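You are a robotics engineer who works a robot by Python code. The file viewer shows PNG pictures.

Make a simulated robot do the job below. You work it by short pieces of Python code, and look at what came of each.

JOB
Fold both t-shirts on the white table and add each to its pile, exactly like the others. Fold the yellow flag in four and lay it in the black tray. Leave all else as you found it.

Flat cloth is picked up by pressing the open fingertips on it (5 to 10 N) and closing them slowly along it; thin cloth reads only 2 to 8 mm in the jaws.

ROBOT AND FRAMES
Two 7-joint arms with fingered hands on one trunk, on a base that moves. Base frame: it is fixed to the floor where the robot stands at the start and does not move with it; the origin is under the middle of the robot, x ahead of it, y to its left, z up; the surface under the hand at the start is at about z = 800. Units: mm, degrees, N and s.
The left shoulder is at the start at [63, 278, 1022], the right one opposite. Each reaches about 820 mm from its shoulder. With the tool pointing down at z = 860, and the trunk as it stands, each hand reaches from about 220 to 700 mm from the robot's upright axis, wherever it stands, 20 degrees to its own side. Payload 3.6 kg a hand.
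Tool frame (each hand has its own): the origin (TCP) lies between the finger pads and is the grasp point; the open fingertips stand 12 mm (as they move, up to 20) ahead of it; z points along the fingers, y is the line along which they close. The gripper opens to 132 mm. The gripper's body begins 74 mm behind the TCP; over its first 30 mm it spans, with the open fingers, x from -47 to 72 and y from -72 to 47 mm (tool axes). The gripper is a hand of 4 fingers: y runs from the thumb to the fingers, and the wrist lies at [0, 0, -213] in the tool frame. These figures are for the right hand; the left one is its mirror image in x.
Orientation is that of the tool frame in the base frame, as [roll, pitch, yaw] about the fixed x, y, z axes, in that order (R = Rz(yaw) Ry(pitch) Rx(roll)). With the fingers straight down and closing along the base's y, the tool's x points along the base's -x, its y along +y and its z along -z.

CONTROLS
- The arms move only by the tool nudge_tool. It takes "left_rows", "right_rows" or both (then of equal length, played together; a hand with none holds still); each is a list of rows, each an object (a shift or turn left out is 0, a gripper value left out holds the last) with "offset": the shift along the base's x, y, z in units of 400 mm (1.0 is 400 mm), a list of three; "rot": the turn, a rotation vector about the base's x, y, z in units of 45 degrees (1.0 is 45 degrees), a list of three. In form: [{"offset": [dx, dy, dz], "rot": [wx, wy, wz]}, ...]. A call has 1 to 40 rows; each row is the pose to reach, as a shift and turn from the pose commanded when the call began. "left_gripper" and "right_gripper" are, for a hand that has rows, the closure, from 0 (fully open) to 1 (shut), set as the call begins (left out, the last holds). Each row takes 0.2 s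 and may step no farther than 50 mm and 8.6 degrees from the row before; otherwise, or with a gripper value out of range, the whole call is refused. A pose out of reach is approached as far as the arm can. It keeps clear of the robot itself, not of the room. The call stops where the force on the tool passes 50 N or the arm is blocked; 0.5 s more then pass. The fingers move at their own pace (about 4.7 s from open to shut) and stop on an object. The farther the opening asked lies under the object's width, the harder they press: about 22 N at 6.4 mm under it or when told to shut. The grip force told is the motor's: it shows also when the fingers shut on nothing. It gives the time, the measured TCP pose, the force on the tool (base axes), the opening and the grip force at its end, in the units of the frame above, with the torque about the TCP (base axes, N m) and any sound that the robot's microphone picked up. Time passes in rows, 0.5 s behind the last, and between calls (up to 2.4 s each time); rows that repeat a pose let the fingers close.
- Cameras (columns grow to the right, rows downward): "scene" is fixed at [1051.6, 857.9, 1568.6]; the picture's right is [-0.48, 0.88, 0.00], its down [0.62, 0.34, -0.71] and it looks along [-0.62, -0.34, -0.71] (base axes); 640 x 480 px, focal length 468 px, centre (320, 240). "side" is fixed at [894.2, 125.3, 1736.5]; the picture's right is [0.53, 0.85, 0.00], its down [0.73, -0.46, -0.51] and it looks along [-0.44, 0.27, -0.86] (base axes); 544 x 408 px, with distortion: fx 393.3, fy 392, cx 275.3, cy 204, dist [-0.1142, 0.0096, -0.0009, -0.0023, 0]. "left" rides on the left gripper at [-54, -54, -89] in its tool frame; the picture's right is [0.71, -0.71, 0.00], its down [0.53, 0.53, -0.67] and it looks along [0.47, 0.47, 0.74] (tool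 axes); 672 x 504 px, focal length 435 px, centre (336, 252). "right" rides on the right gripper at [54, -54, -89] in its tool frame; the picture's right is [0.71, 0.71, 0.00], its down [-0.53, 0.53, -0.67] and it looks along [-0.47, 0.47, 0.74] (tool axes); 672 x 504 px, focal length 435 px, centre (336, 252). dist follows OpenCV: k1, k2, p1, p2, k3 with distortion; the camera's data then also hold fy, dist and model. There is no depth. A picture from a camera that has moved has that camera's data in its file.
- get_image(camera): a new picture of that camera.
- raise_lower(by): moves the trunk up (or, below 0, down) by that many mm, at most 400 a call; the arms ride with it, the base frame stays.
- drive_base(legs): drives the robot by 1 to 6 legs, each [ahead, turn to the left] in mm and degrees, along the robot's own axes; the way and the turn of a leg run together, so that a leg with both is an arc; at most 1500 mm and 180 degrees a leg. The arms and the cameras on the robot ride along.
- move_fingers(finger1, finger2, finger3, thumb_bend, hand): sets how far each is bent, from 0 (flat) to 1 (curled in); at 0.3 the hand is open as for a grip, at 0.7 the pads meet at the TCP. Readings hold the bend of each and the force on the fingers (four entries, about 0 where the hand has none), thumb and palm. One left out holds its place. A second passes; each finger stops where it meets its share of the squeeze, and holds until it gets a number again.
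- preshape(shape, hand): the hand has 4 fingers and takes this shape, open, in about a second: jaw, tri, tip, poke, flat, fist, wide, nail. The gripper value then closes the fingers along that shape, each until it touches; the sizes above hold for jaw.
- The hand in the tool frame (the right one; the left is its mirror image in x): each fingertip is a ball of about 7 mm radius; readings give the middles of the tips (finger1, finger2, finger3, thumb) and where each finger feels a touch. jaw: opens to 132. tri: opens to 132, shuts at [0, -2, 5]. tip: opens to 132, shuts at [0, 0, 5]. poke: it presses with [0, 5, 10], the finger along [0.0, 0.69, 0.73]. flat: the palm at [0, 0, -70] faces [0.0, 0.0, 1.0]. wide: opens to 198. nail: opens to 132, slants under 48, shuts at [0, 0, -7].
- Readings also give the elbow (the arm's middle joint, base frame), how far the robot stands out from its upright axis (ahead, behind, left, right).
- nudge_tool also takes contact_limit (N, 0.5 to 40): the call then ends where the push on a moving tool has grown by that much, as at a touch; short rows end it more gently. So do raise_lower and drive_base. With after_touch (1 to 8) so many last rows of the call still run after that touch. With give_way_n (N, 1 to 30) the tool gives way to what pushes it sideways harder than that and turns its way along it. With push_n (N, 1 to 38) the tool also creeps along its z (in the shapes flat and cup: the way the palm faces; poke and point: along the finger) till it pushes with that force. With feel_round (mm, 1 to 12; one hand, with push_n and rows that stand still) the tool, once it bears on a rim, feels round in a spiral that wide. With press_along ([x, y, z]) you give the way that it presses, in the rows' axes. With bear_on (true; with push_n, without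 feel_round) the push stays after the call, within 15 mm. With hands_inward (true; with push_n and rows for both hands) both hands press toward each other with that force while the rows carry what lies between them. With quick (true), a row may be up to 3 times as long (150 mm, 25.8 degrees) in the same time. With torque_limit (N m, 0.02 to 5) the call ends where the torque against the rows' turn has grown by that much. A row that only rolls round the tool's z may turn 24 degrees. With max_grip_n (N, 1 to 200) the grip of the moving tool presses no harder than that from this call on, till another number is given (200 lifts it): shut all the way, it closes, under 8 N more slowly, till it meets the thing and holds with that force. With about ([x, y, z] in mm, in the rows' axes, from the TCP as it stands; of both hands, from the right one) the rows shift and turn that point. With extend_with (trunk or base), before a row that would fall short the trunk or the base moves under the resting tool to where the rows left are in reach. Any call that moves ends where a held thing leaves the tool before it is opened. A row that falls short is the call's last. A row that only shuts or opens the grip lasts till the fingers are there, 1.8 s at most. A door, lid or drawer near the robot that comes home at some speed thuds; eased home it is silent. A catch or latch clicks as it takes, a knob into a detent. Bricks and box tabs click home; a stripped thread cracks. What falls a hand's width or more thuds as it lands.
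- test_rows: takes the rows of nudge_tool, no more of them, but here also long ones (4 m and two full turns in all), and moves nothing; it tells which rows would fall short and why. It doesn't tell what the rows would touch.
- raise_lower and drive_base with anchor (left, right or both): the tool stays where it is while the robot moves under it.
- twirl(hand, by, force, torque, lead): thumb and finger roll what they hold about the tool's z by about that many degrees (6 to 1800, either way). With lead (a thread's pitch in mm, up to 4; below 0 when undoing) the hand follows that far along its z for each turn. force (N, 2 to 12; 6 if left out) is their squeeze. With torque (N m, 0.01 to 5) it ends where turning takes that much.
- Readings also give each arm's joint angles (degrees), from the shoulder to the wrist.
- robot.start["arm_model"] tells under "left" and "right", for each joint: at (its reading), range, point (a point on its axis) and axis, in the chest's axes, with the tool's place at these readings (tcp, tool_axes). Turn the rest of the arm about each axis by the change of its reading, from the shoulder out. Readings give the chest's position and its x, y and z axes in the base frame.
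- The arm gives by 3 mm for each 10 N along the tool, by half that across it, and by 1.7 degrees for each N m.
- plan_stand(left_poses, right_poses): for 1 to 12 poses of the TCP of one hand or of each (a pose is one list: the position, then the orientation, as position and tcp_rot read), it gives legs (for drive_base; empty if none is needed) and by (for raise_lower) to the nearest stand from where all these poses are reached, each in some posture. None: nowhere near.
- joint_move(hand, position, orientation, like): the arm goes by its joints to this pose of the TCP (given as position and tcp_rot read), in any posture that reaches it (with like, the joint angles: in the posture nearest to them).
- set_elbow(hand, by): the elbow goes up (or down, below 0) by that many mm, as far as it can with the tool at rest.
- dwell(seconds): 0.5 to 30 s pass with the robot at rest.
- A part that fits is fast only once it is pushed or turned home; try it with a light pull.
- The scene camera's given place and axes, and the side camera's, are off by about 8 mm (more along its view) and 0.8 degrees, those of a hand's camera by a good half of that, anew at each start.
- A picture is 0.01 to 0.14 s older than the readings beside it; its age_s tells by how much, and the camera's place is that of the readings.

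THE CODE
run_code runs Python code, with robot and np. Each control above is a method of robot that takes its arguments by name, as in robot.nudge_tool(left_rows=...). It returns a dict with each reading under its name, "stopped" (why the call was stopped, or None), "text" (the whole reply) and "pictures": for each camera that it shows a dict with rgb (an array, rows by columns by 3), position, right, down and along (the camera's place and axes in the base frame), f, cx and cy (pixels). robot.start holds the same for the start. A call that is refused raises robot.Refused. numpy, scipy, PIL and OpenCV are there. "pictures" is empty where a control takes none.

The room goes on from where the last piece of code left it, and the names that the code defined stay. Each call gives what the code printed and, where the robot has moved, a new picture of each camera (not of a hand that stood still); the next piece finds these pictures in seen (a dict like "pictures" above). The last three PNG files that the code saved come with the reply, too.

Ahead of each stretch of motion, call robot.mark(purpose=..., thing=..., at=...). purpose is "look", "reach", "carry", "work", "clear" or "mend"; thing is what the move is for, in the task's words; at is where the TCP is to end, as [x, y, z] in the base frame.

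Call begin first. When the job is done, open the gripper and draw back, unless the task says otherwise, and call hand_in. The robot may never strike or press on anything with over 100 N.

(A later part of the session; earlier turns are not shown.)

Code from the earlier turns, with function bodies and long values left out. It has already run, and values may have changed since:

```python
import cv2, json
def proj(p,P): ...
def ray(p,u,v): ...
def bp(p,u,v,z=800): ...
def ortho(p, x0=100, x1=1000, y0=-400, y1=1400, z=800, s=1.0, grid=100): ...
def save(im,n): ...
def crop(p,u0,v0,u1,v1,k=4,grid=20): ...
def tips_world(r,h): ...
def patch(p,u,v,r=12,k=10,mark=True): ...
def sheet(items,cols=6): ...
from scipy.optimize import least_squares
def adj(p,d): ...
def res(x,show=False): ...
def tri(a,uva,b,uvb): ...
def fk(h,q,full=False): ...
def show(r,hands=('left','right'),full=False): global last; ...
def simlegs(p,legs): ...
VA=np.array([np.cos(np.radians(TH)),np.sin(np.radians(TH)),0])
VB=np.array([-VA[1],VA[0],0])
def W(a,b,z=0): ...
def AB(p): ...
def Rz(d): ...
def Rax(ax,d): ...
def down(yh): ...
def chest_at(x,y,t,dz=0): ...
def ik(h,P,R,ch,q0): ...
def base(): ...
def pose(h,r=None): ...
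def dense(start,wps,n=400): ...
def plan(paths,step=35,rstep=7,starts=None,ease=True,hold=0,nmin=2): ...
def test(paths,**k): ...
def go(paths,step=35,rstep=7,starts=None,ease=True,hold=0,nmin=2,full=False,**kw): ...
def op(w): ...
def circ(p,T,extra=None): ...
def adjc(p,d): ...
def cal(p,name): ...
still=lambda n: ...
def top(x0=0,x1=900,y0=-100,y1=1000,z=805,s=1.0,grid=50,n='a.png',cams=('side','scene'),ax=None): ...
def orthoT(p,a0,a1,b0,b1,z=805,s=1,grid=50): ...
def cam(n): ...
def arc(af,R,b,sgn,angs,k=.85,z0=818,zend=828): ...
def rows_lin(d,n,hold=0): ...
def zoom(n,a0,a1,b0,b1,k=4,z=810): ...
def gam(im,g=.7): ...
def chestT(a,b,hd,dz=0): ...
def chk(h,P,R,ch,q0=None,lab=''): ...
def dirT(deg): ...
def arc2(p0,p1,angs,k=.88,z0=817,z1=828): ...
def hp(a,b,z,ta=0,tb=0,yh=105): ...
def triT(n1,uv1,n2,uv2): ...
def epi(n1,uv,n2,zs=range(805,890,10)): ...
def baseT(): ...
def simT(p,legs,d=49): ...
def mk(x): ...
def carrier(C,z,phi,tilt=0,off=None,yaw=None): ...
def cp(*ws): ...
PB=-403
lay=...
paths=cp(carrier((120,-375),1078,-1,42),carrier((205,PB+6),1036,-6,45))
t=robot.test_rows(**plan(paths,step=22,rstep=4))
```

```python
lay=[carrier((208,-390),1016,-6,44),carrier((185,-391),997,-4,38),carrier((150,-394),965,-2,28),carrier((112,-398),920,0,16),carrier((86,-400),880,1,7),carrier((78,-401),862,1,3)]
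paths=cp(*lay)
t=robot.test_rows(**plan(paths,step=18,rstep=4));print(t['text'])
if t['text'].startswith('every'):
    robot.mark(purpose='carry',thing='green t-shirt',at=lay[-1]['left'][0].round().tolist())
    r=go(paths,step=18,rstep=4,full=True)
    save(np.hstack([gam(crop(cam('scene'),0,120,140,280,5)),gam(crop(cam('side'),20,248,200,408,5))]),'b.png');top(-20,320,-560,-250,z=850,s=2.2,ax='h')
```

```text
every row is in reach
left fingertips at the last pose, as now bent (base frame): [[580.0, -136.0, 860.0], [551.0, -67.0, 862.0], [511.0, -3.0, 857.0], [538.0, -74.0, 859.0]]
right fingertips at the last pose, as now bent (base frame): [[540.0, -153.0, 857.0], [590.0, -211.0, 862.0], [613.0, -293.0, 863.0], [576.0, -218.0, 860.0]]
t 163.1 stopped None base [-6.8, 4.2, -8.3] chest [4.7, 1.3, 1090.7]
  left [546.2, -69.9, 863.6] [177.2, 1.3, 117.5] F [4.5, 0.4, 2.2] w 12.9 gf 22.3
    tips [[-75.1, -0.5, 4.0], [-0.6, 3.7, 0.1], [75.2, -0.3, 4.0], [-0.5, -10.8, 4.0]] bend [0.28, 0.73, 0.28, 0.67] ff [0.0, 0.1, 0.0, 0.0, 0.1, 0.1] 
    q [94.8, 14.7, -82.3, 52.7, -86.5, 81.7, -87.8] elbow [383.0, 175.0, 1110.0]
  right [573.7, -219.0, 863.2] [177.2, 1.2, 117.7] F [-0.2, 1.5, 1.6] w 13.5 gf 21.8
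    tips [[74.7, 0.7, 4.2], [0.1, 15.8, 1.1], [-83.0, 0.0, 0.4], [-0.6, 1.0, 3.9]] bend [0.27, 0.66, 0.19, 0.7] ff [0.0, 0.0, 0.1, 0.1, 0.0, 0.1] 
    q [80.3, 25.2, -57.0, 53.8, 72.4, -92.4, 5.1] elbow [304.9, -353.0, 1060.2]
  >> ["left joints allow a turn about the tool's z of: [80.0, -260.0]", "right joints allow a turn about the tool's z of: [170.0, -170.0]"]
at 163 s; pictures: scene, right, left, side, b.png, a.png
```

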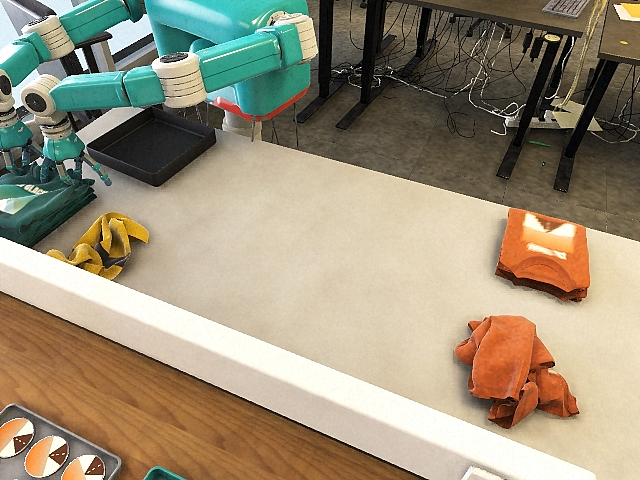

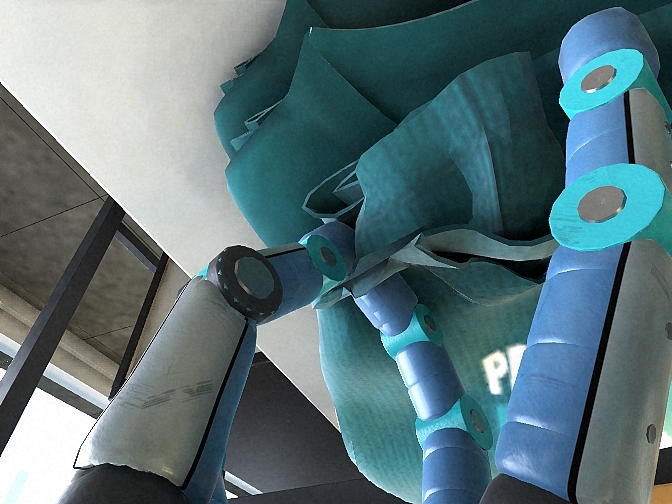

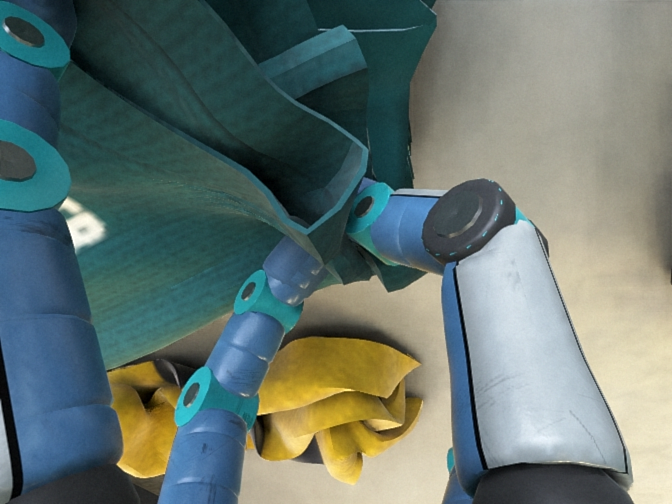

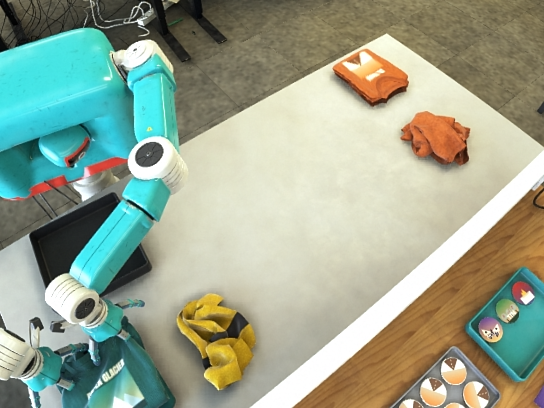

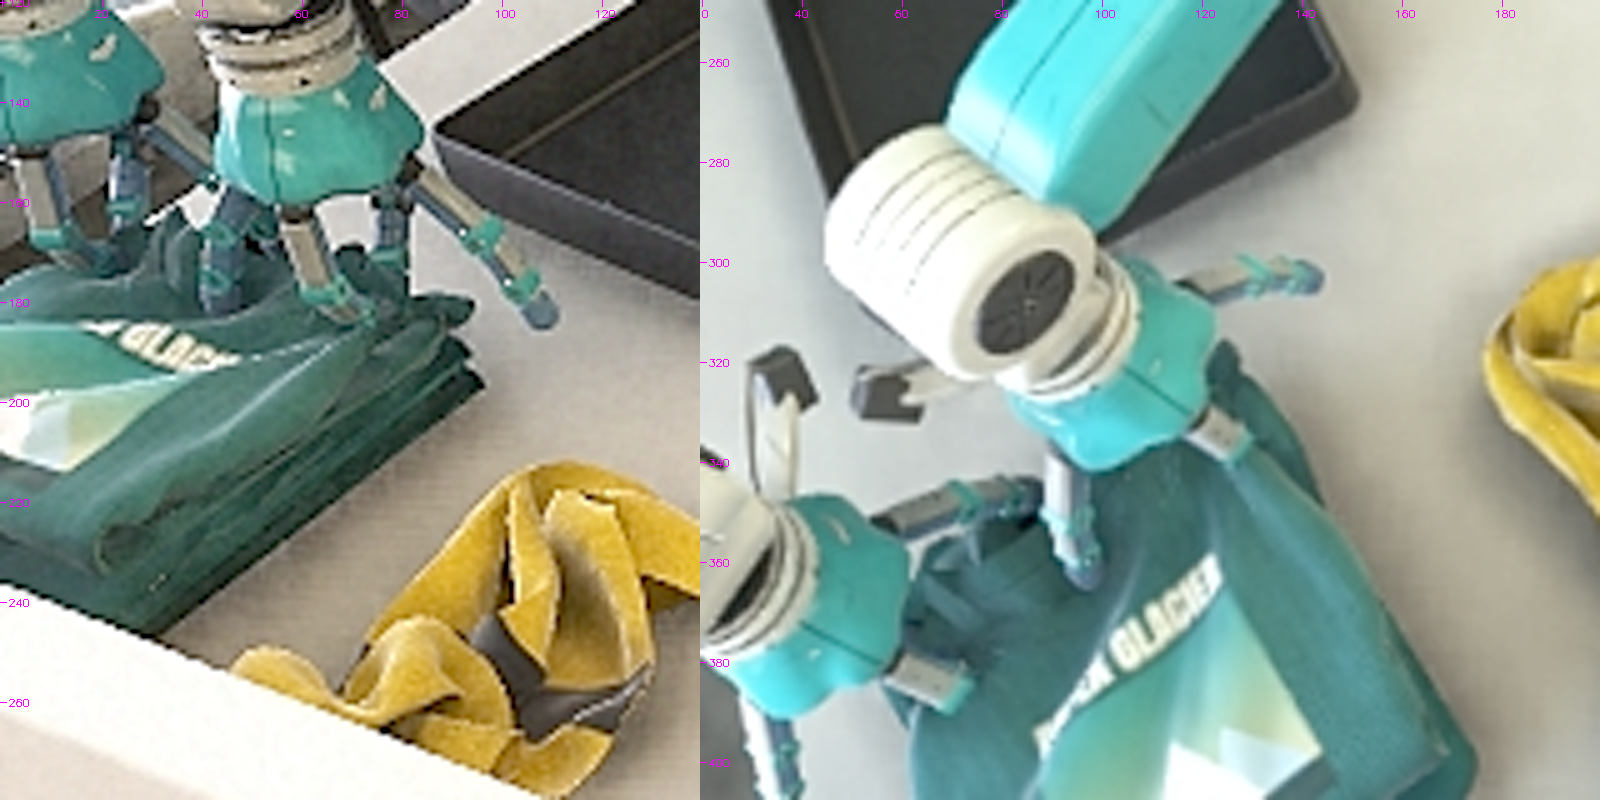

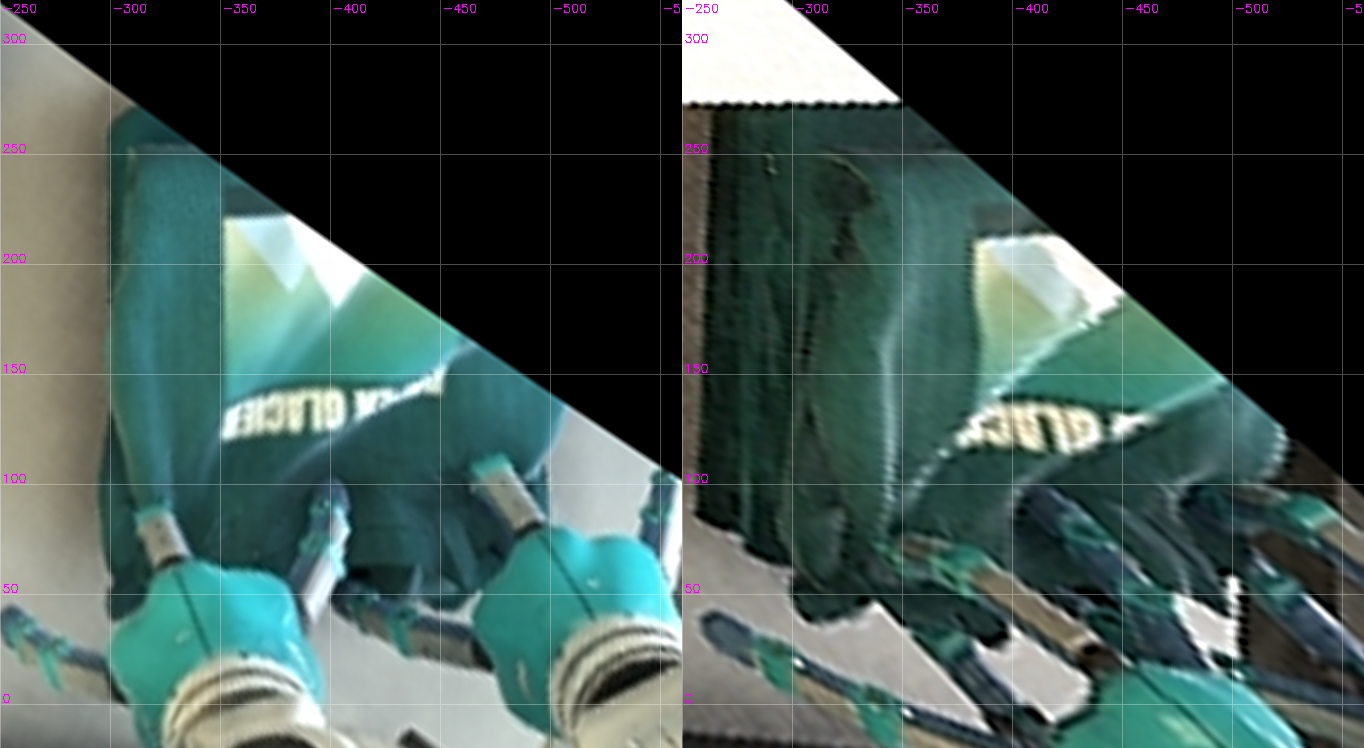

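```python
pL,Rl=pose('left');pR,Rr=pose('right')
r=go({'left':[(pL+3*VA+2*VB+[0,0,-1],Rl)],'right':[(pR-11*VA-3*VB+[0,0,-2],Rr)]},step=4)
robot.mark(purpose='clear',thing='green t-shirt',at=W(30,-325,930).round().tolist())
d=-20*dirT(22)
r=show(robot.nudge_tool(left_rows=rows_lin(d+[0,0,-3],7,1),right_rows=rows_lin(d+[0,0,-3],7,1),left_gripper=op(56),right_gripper=op(56)),full=True)
pL,Rl=pose('left');pR,Rr=pose('right')
r=go({'left':[(pL-12*VA+[0,0,22],Rl),(pL-50*VA+30*VB+[0,0,80],Rl)],'right':[(pR-12*VA+[0,0,22],Rr),(pR-50*VA+20*VB+[0,0,80],Rr)]},step=18,full=True)
save(np.hstack([gam(crop(cam('scene'),0,120,140,280,5)),gam(crop(cam('side'),20,248,200,408,5))]),'b.png');top(-20,320,-560,-250,z=855,s=2.2,ax='h')
```

```text
t 164.4 stopped None base [-6.8, 4.2, -8.3] chest [4.6, 1.4, 1090.7]
  left [547.5, -67.9, 862.7] [177.3, 1.4, 117.4] F [2.6, -0.5, 2.8] w 12.6 gf 21.8
  right [563.5, -222.9, 861.8] [177.1, 1.2, 117.6] F [0.2, 2.2, 0.9] w 13.5 gf 22.2
  >> ["left joints allow a turn about the tool's z of: [80.0, -260.0]", "right joints allow a turn about the tool's z of: [170.0, -180.0]"]
t 166.4 stopped None base [-6.8, 4.2, -8.3] chest [5.0, 1.3, 1089.8]
  left [531.6, -76.0, 858.8] [176.9, 1.3, 117.5] F [4.5, 1.2, 1.6] w 58.8 gf 0.0
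    tips [[-95.5, 0.0, -9.0], [0.3, 36.6, 4.6], [92.1, -0.1, -5.9], [0.5, -35.4, 4.8]] bend [0.06, 0.52, 0.09, 0.52] ff [0.0, 0.1, 0.0, 0.0, 0.1, 0.0] 
    q [94.7, 15.0, -82.7, 56.7, -87.1, 81.2, -84.1] elbow [383.9, 177.0, 1109.0]
  right [546.2, -231.9, 860.2] [176.8, 1.2, 117.6] F [0.8, 1.6, 2.6] w 60.3 gf 0.1
    tips [[91.8, -0.2, -5.1], [0.3, 39.5, 6.4], [-92.7, 0.5, -5.2], [0.5, -34.7, 4.8]] bend [0.1, 0.5, 0.09, 0.53] ff [0.1, 0.1, 0.1, 0.0, 0.1, 0.0] 
    q [76.9, 32.1, -57.9, 67.4, 74.1, -92.9, 11.2] elbow [291.0, -392.1, 1052.1]
t 168.3 stopped None base [-6.8, 4.2, -8.3] chest [5.1, 1.1, 1090.3]
  left [477.5, -50.7, 938.3] [177.1, 1.2, 117.3] F [3.1, 0.3, -1.4] w 56.7 gf 0.1
    tips [[-95.5, 0.0, -9.0], [0.2, 34.0, 4.9], [92.1, -0.1, -5.9], [0.5, -35.4, 4.8]] bend [0.06, 0.53, 0.09, 0.52] ff [0.0, 0.0, 0.0, 0.0, 0.0, 0.0] 
    q [100.3, 26.8, -78.7, 79.6, -83.0, 87.0, -71.6] elbow [390.9, 227.9, 1162.0]
  right [494.0, -217.1, 937.9] [177.2, 1.2, 117.6] F [-0.6, 0.9, -0.7] w 55.8 gf 0.0
    tips [[91.8, -0.2, -5.1], [-0.4, 34.1, 4.8], [-92.3, -0.4, -6.3], [0.5, -34.7, 4.8]] bend [0.1, 0.53, 0.09, 0.53] ff [0.1, 0.0, 0.0, 0.0, 0.0, 0.0] 
    q [80.8, 38.8, -55.1, 84.5, 81.4, -101.6, 23.3] elbow [284.0, -419.0, 1087.1]
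  >> ["left joints allow a turn about the tool's z of: [100.0, -270.0]", "right joints allow a turn about the tool's z of: [150.0, -190.0]"]
at 168 s; pictures: scene, right, left, side, b.png, a.png
```

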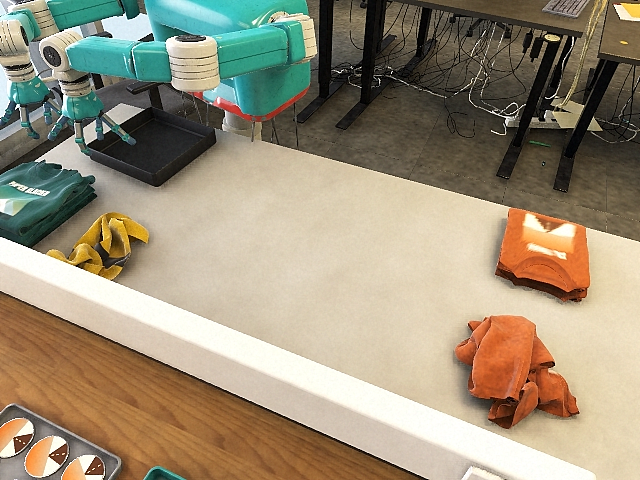

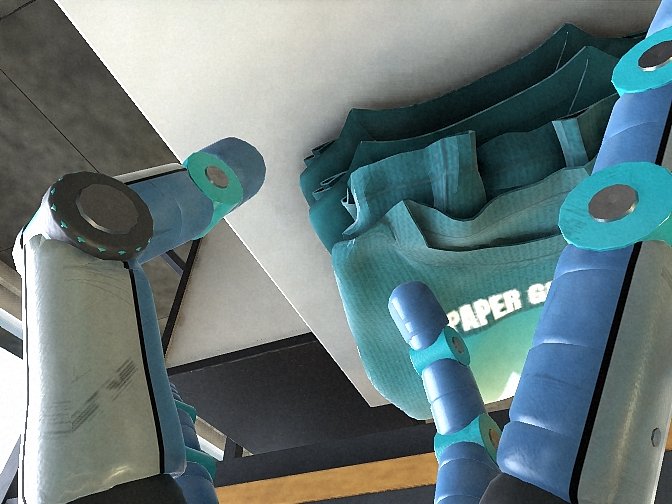

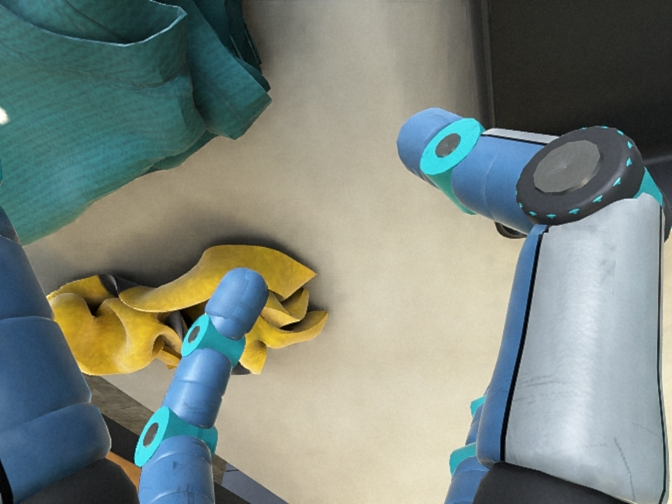

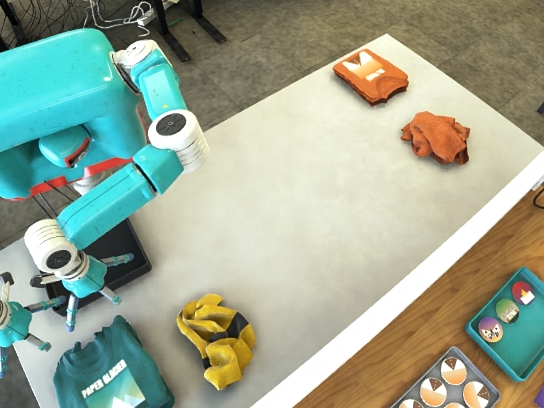

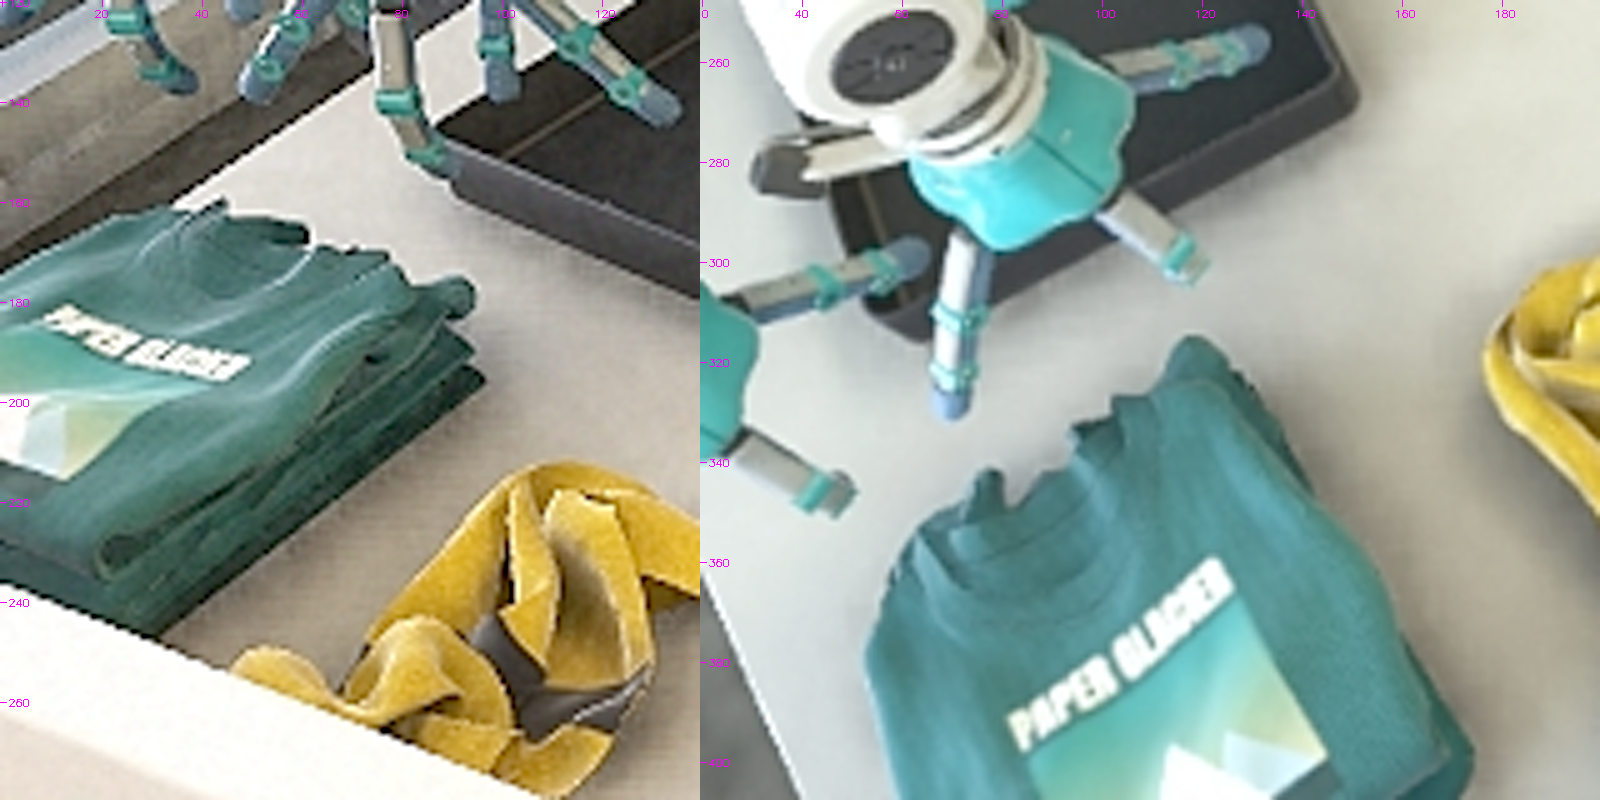

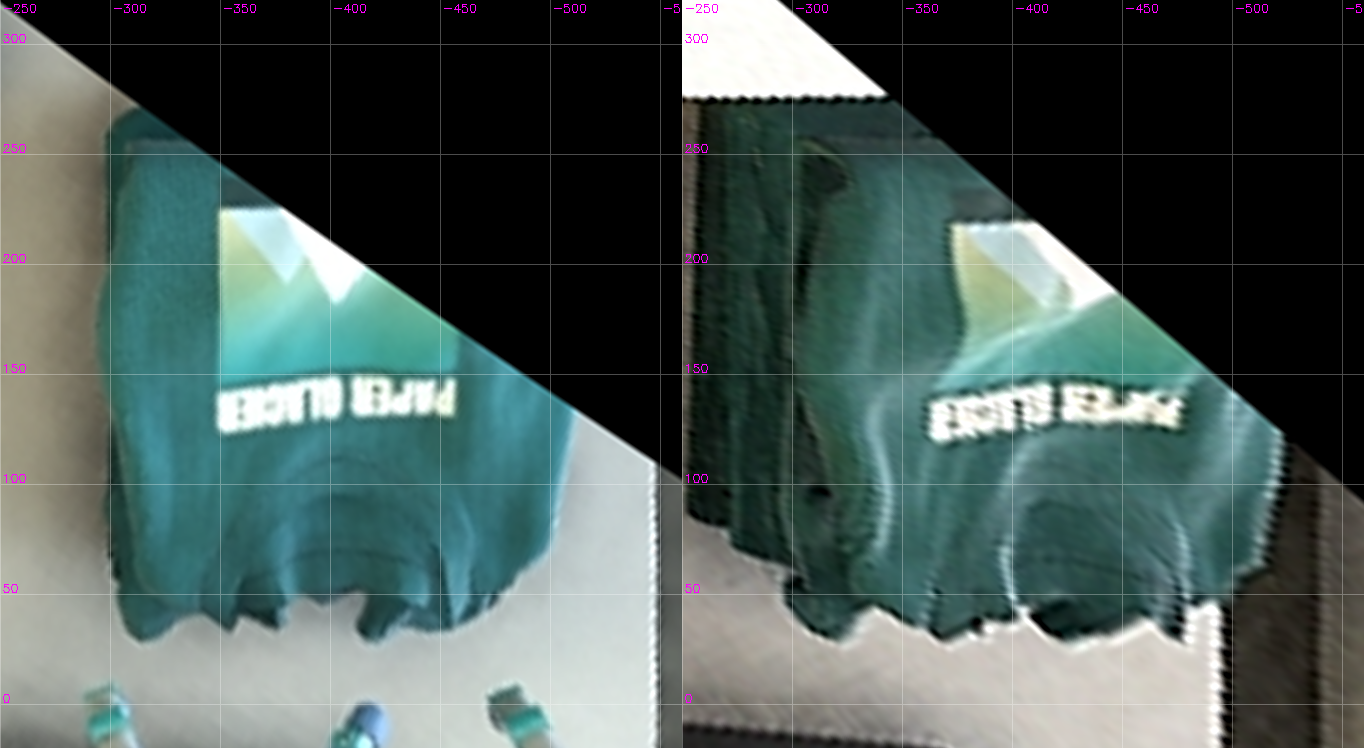

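```python
print(triT('scene',(9,183),'side',(82,393)),triT('scene',(48,193),'side',(124,362)),triT('scene',(12,215),'side',(144,398)))
save(np.hstack([gam(crop(cam('scene'),445,300,595,440,6),.8),gam(crop(cam('side'),385,80,490,185,8),.8)]),'a.png')
top(-20,280,500,830,z=830,s=2.4,ax='h',n='b.png')
```

```text
(array([ 145.1, -451.8,  871.5]), np.float64(7.1)) (array([ 135.7, -347.2,  867.2]), np.float64(1.0)) (array([ 228.9, -346.6,  876.9]), np.float64(2.9))
at 168 s; pictures: a.png, b.png
```

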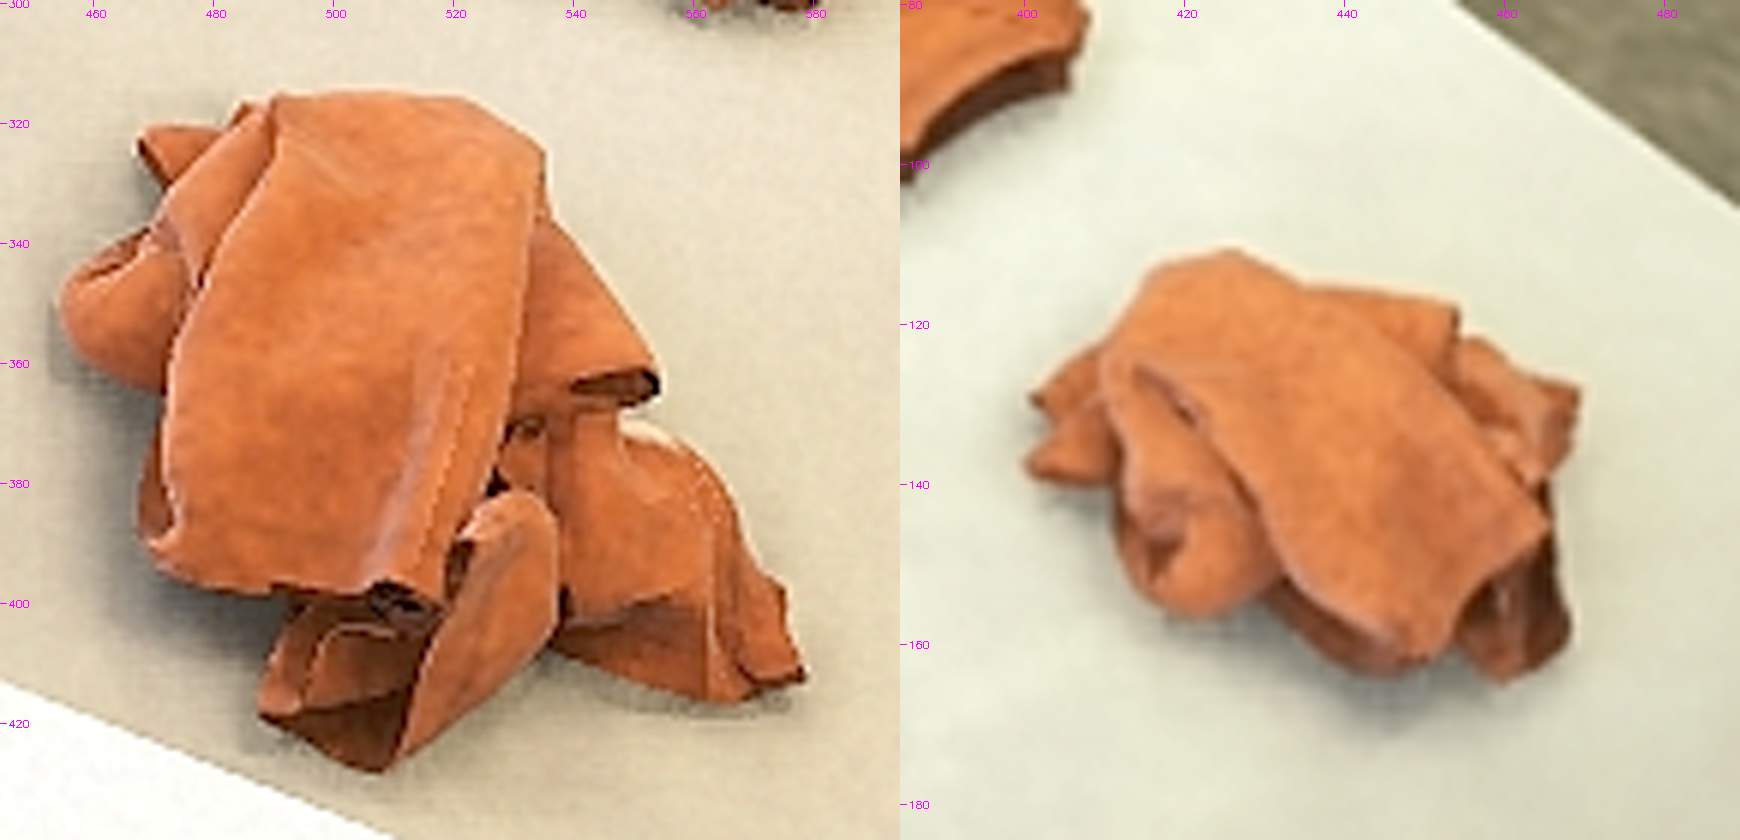

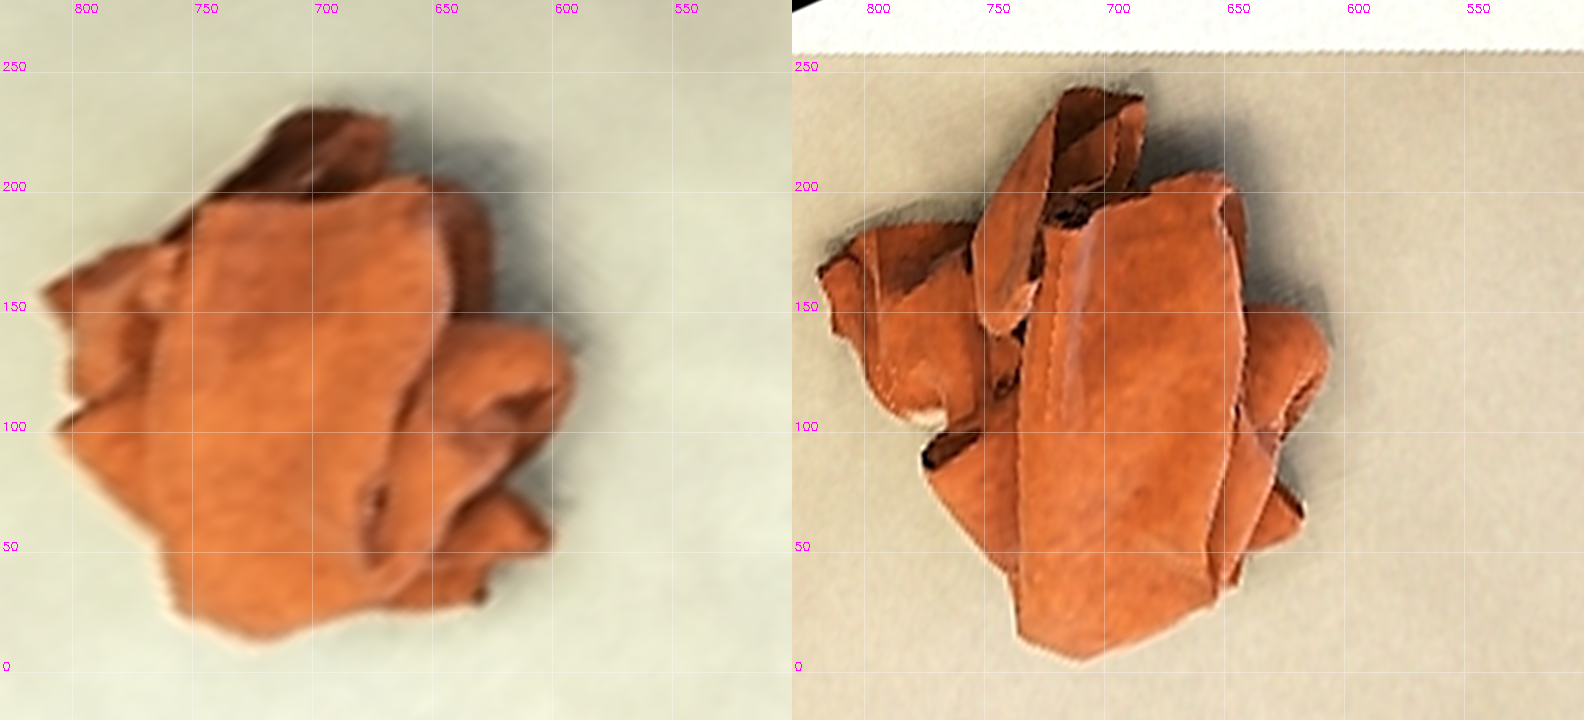

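```python
b0=baseT();print(b0)
def mk(x): return [[-200,30],[30,85-b0[2]-30],[x[0],0],[60,-80],[x[1],-15]]
s=least_squares(lambda x:simT(b0,mk(x))[:2]-[-485,470],[500,200]);legs=np.round(mk(s.x),1).tolist();print(legs)
for i in range(1,6):print(simT(b0,legs[:i]).round())
robot.mark(purpose='reach',thing='orange t-shirt',at=W(150,720,960).round().tolist())
r=show(robot.drive_base(legs=legs[:4]));print(baseT())
```

```text
[-473.7 -202.5  -13.4]
[[-200.0, 30.0], [30.0, 68.4], [625.6, 0.0], [60.0, -80.0], [75.8, -15.0]]
[-671. -233.   17.]
[-610. -246.   85.]
[-556.  377.   85.]
[-561.  461.    5.]
[-485.  470.  -10.]
t 180.5 stopped None base [-154.2, 699.9, 9.8] chest [-141.9, 702.1, 1090.3]
  left [324.5, 798.1, 938.8] [177.3, 1.4, 135.6] F [2.5, 1.3, -0.8] w 56.7 gf 0.1
  right [391.1, 645.2, 937.9] [177.1, 1.2, 135.7] F [-0.8, 0.5, -0.4] w 55.8 gf 0.0
[-558.6  503.6    4.7]
at 181 s; pictures: scene, right, left, side
```

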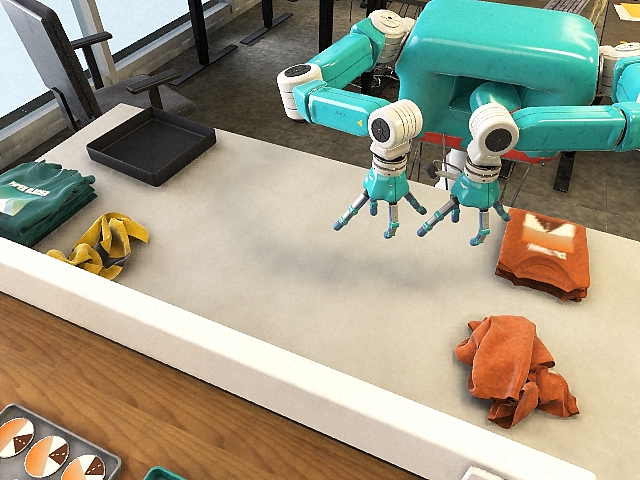

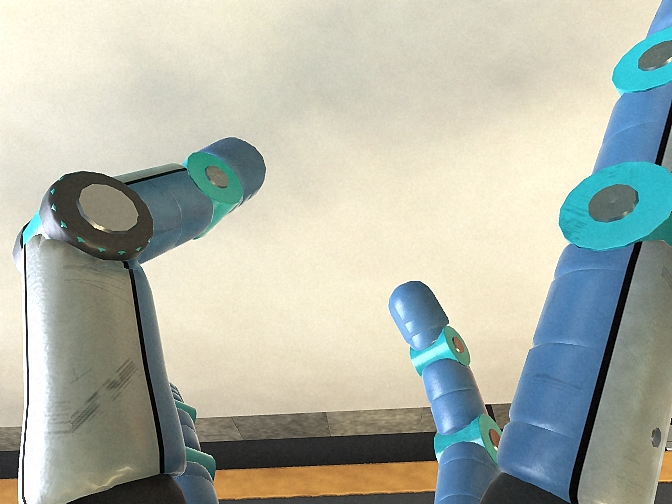

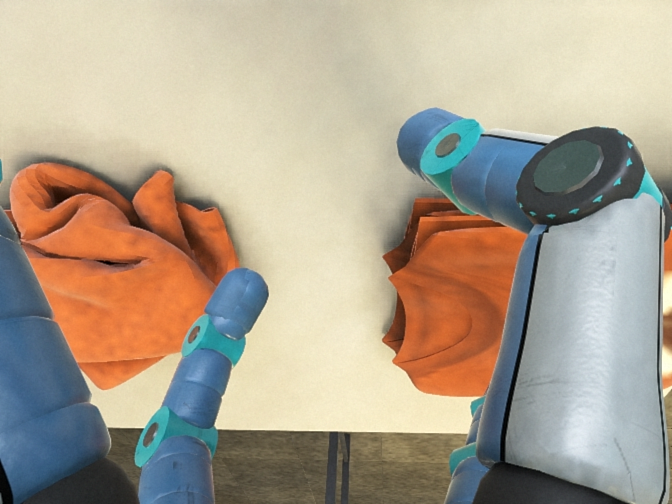

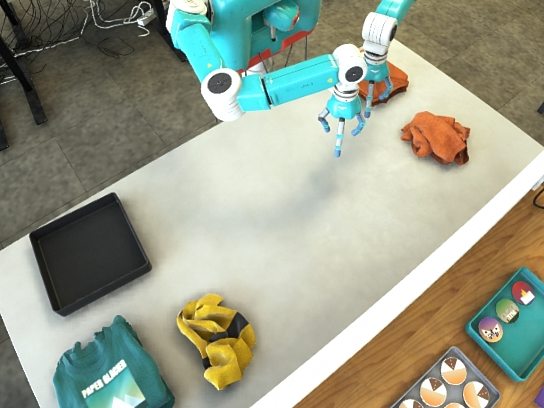

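```python
for a,b in[((518,400),(465,145)),((469,391),(450,162)),((553,361),(454,118)),((578,412),(469,128)),((508,427),(468,161)),((488,418),(460,164)),((535,326),(426,111)),((468,323),(400,137)),((490,316),(412,120))]:
    print(a,triT('scene',a,'side',b))
save(gam(crop(cam('scene'),485,360,560,432,14),.8),'a.png')
```

```text
(518, 400) (array([199.4, 719.9, 853.2]), np.float64(1.8))
(469, 391) (array([207.5, 645.7, 838.3]), np.float64(1.2))
(553, 361) (array([116.2, 760.5, 872.2]), np.float64(0.0))
(578, 412) (array([155. , 824.2, 816.4]), np.float64(4.1))
(508, 427) (array([231.5, 718.9, 813.2]), np.float64(2.9))
(488, 418) (array([225.7, 687.9, 812.1]), np.float64(3.2))
(535, 326) (array([ 36.3, 730.7, 852. ]), np.float64(1.9))
(468, 323) (array([ 41.8, 620.8, 806.4]), np.float64(6.4))
(490, 316) (array([ 44.5, 653. , 858.1]), np.float64(15.9))
at 181 s; pictures: a.png
```

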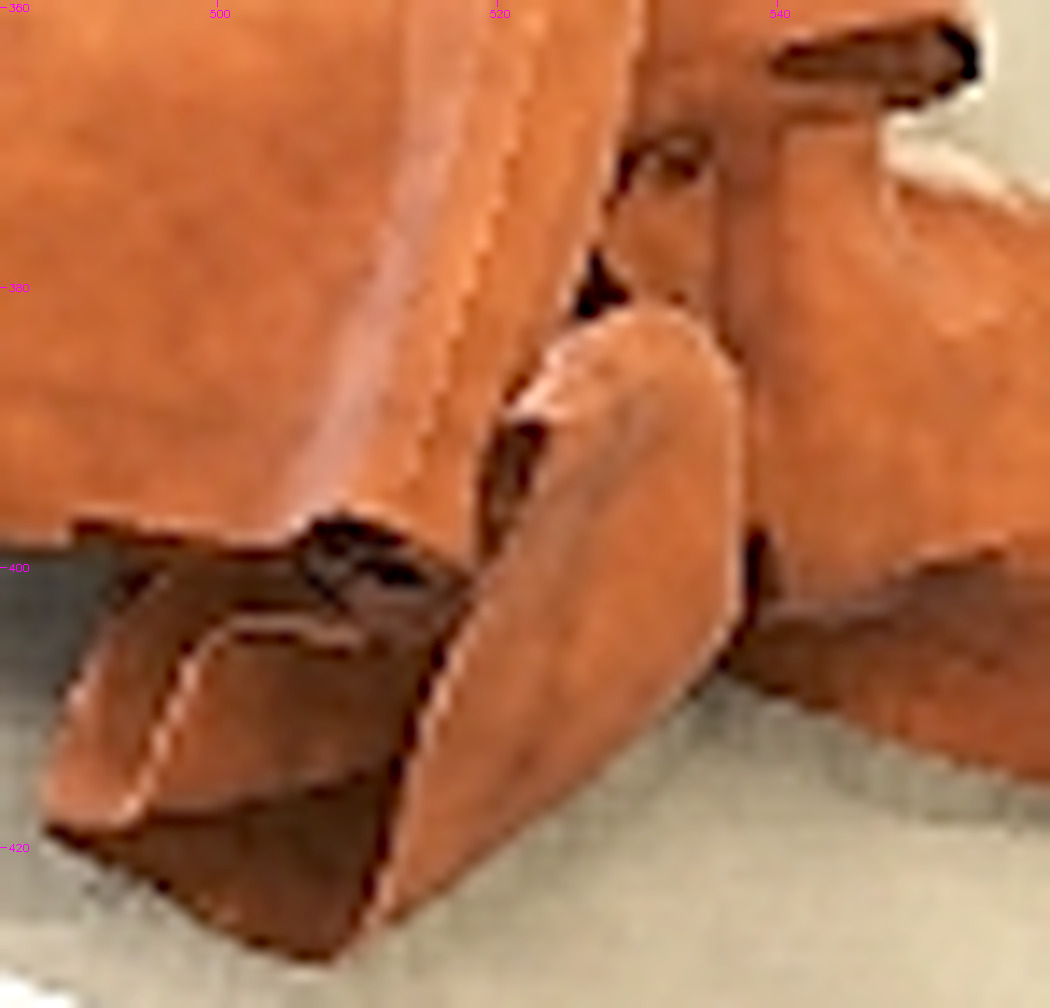

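```python
robot.mark(purpose='reach',thing='orange t-shirt',at=W(185,715,930).round().tolist())
r=show(robot.drive_base(legs=[[80,-20]]));print(baseT())
paths={'left':[hp(120,620,955,0,0,110),hp(178,715,935,0,-8,175)],'right':[hp(-30,200,950,0,0,30),hp(-40,190,950,0,0,30)]}
t=robot.test_rows(**plan(paths,step=35,rstep=8));print(t['text'])
if t['text'].startswith('every'):
    r=go({'left':paths['left']},step=35,rstep=8,full=True,left_gripper=op(46))
    save(gam(cv2.resize(cam('left')['rgb'],None,fx=2,fy=2,interpolation=cv2.INTER_CUBIC),.85),'a.png')
```

```text
t 182.6 stopped None base [-77.1, 715.7, -10.3] chest [-62.1, 713.4, 1090.3]
  left [408.7, 645.8, 938.1] [177.4, 1.4, 115.9] F [3.2, 0.2, -1.1] w 56.7 gf 0.1
  right [420.0, 479.6, 937.8] [177.2, 1.2, 115.9] F [-0.5, 0.7, -0.5] w 55.8 gf 0.1
[-480.4  512.4  -15.4]
every row is in reach
left fingertips at the last pose, as now bent (base frame): [[559.0, 1072.0, 945.0], [526.0, 976.0, 925.0], [560.0, 884.0, 940.0], [596.0, 976.0, 935.0]]
right fingertips at the last pose, as now bent (base frame): [[338.0, 508.0, 955.0], [419.0, 454.0, 945.0], [443.0, 358.0, 956.0], [361.0, 414.0, 945.0]]
t 187.3 stopped None base [-77.1, 715.7, -10.3] chest [-63.0, 713.6, 1090.0]
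  left [560.6, 976.3, 935.0] [-172.1, 0.6, -89.6] F [-5.7, -0.3, 2.8] w 45.3 gf 0.1
    tips [[-94.9, 0.2, -8.3], [0.3, 28.6, 5.0], [90.3, -0.5, -4.0], [-0.1, -29.0, 5.2]] bend [0.06, 0.57, 0.11, 0.57] ff [0.1, 0.0, 0.1, 0.0, 0.0, 0.1] 
    q [91.3, 65.2, -85.0, 76.9, -82.7, 79.2, 40.7] elbow [290.1, 1135.0, 1167.1]
  >> ["left joints allow a turn about the tool's z of: [210.0, -130.0]"]
at 187 s; pictures: scene, right, left, side, a.png
```

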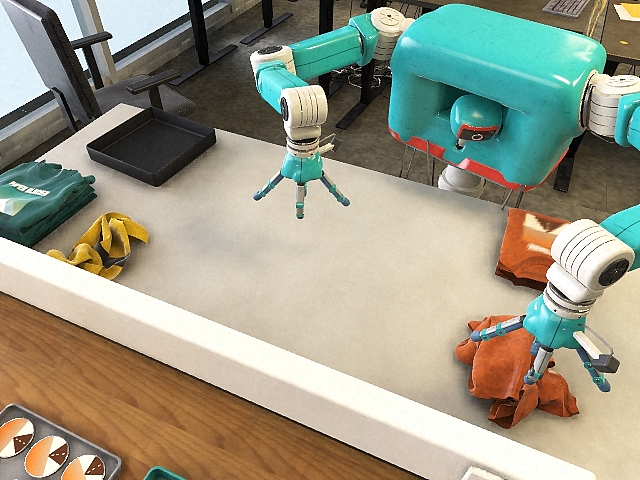

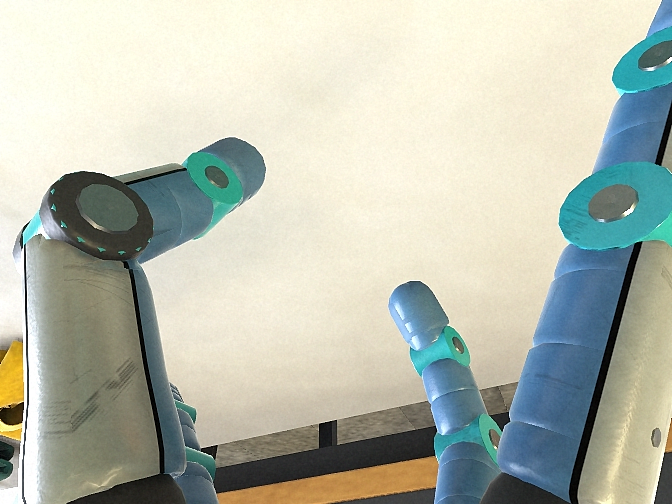

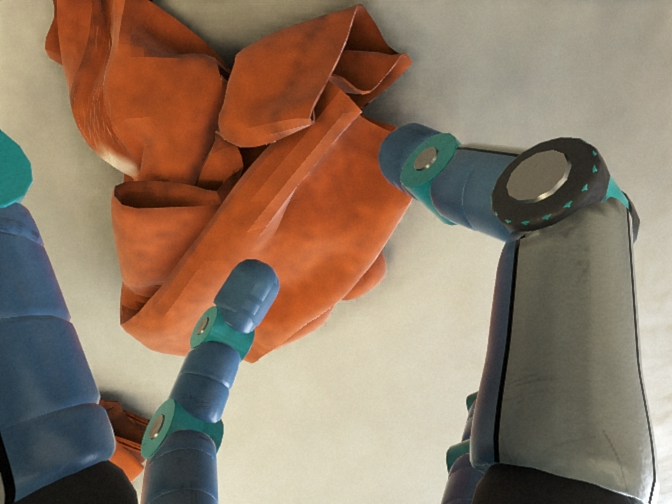

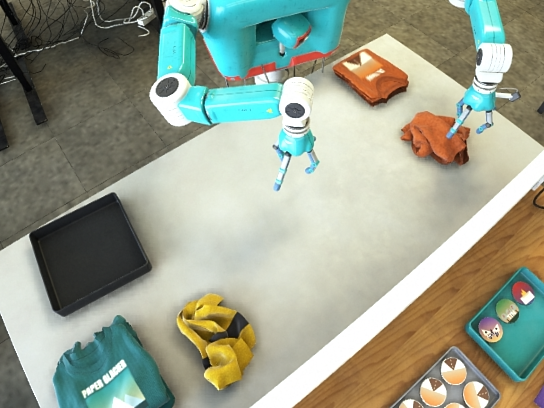

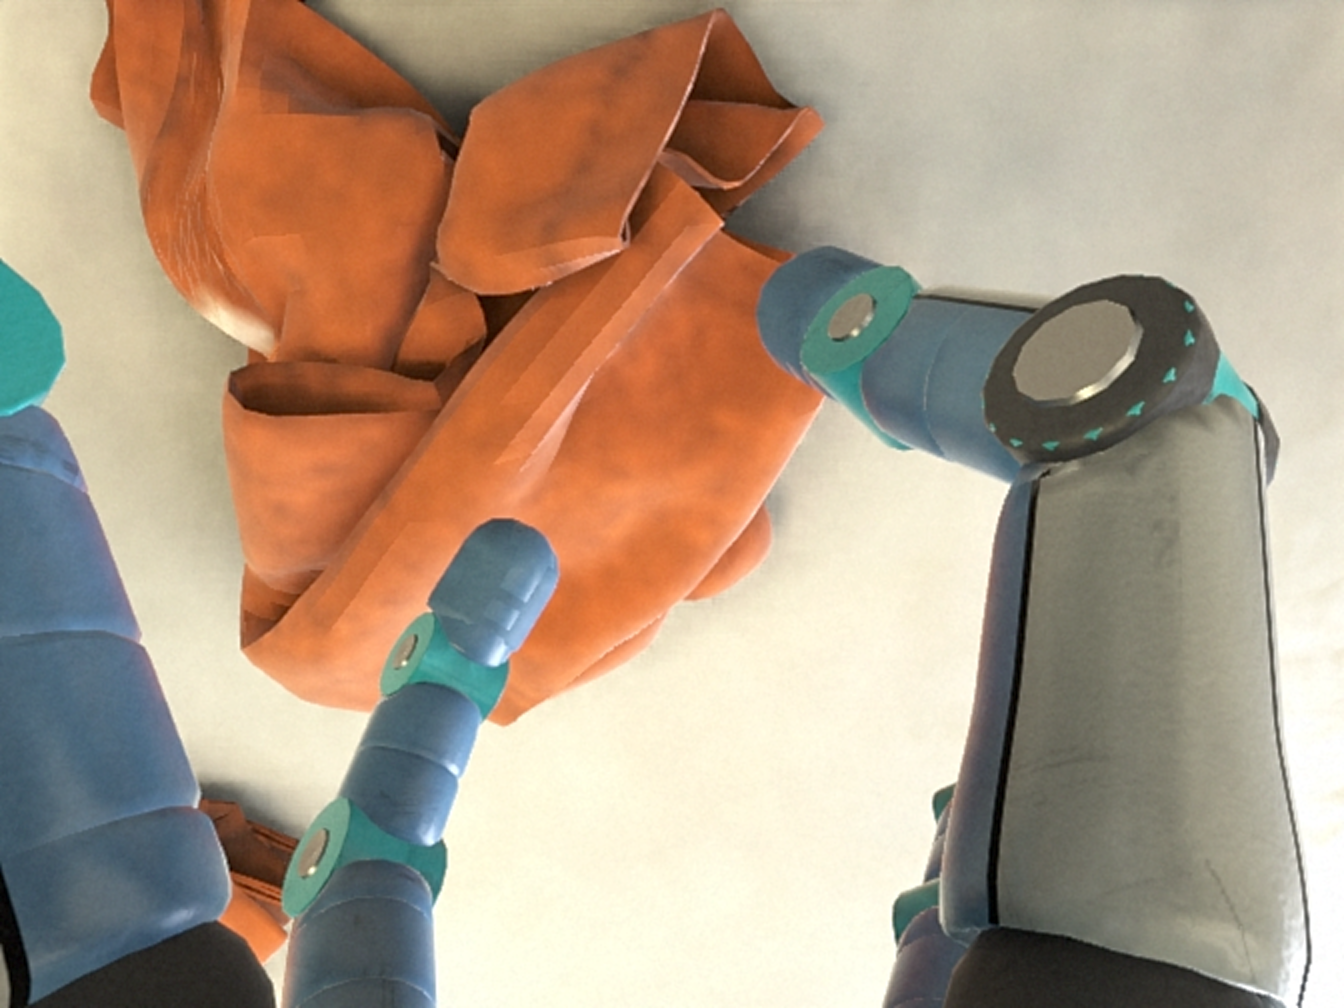

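```python
for a,b in[((333,84),(518,400)),((361,111),(508.5,396.5)),((313,121),(521.5,389)),((360,5),(510,426)),((410,58),(487.5,418.5)),((113,187),(553,361)),((123,322),(535,326)),((330,78),(509,405)),((219,130),(536,386))]:
    print(a,triT('left',a,'scene',b))
save(gam(orthoT(cam('left'),130,260,650,790,z=852,s=7,grid=10),.85),'a.png')
```

```text
(333, 84) (array([198. , 719.2, 851. ]), np.float64(2.3))
(361, 111) (array([197.6, 703.9, 851.1]), np.float64(3.6))
(313, 121) (array([184.6, 719.3, 864.1]), np.float64(1.7))
(360, 5) (array([225. , 722.1, 811. ]), np.float64(2.1))
(410, 58) (array([223.9, 687. , 805. ]), np.float64(2.1))
(113, 187) (array([108.2, 764.6, 859.1]), np.float64(3.6))
(123, 322) (array([ 41.8, 729.2, 858.5]), np.float64(2.1))
(330, 78) (array([194. , 714.2, 819.6]), np.float64(0.8))
(219, 130) (array([154.2, 744.5, 844.9]), np.float64(5.7))
at 187 s; pictures: a.png
```

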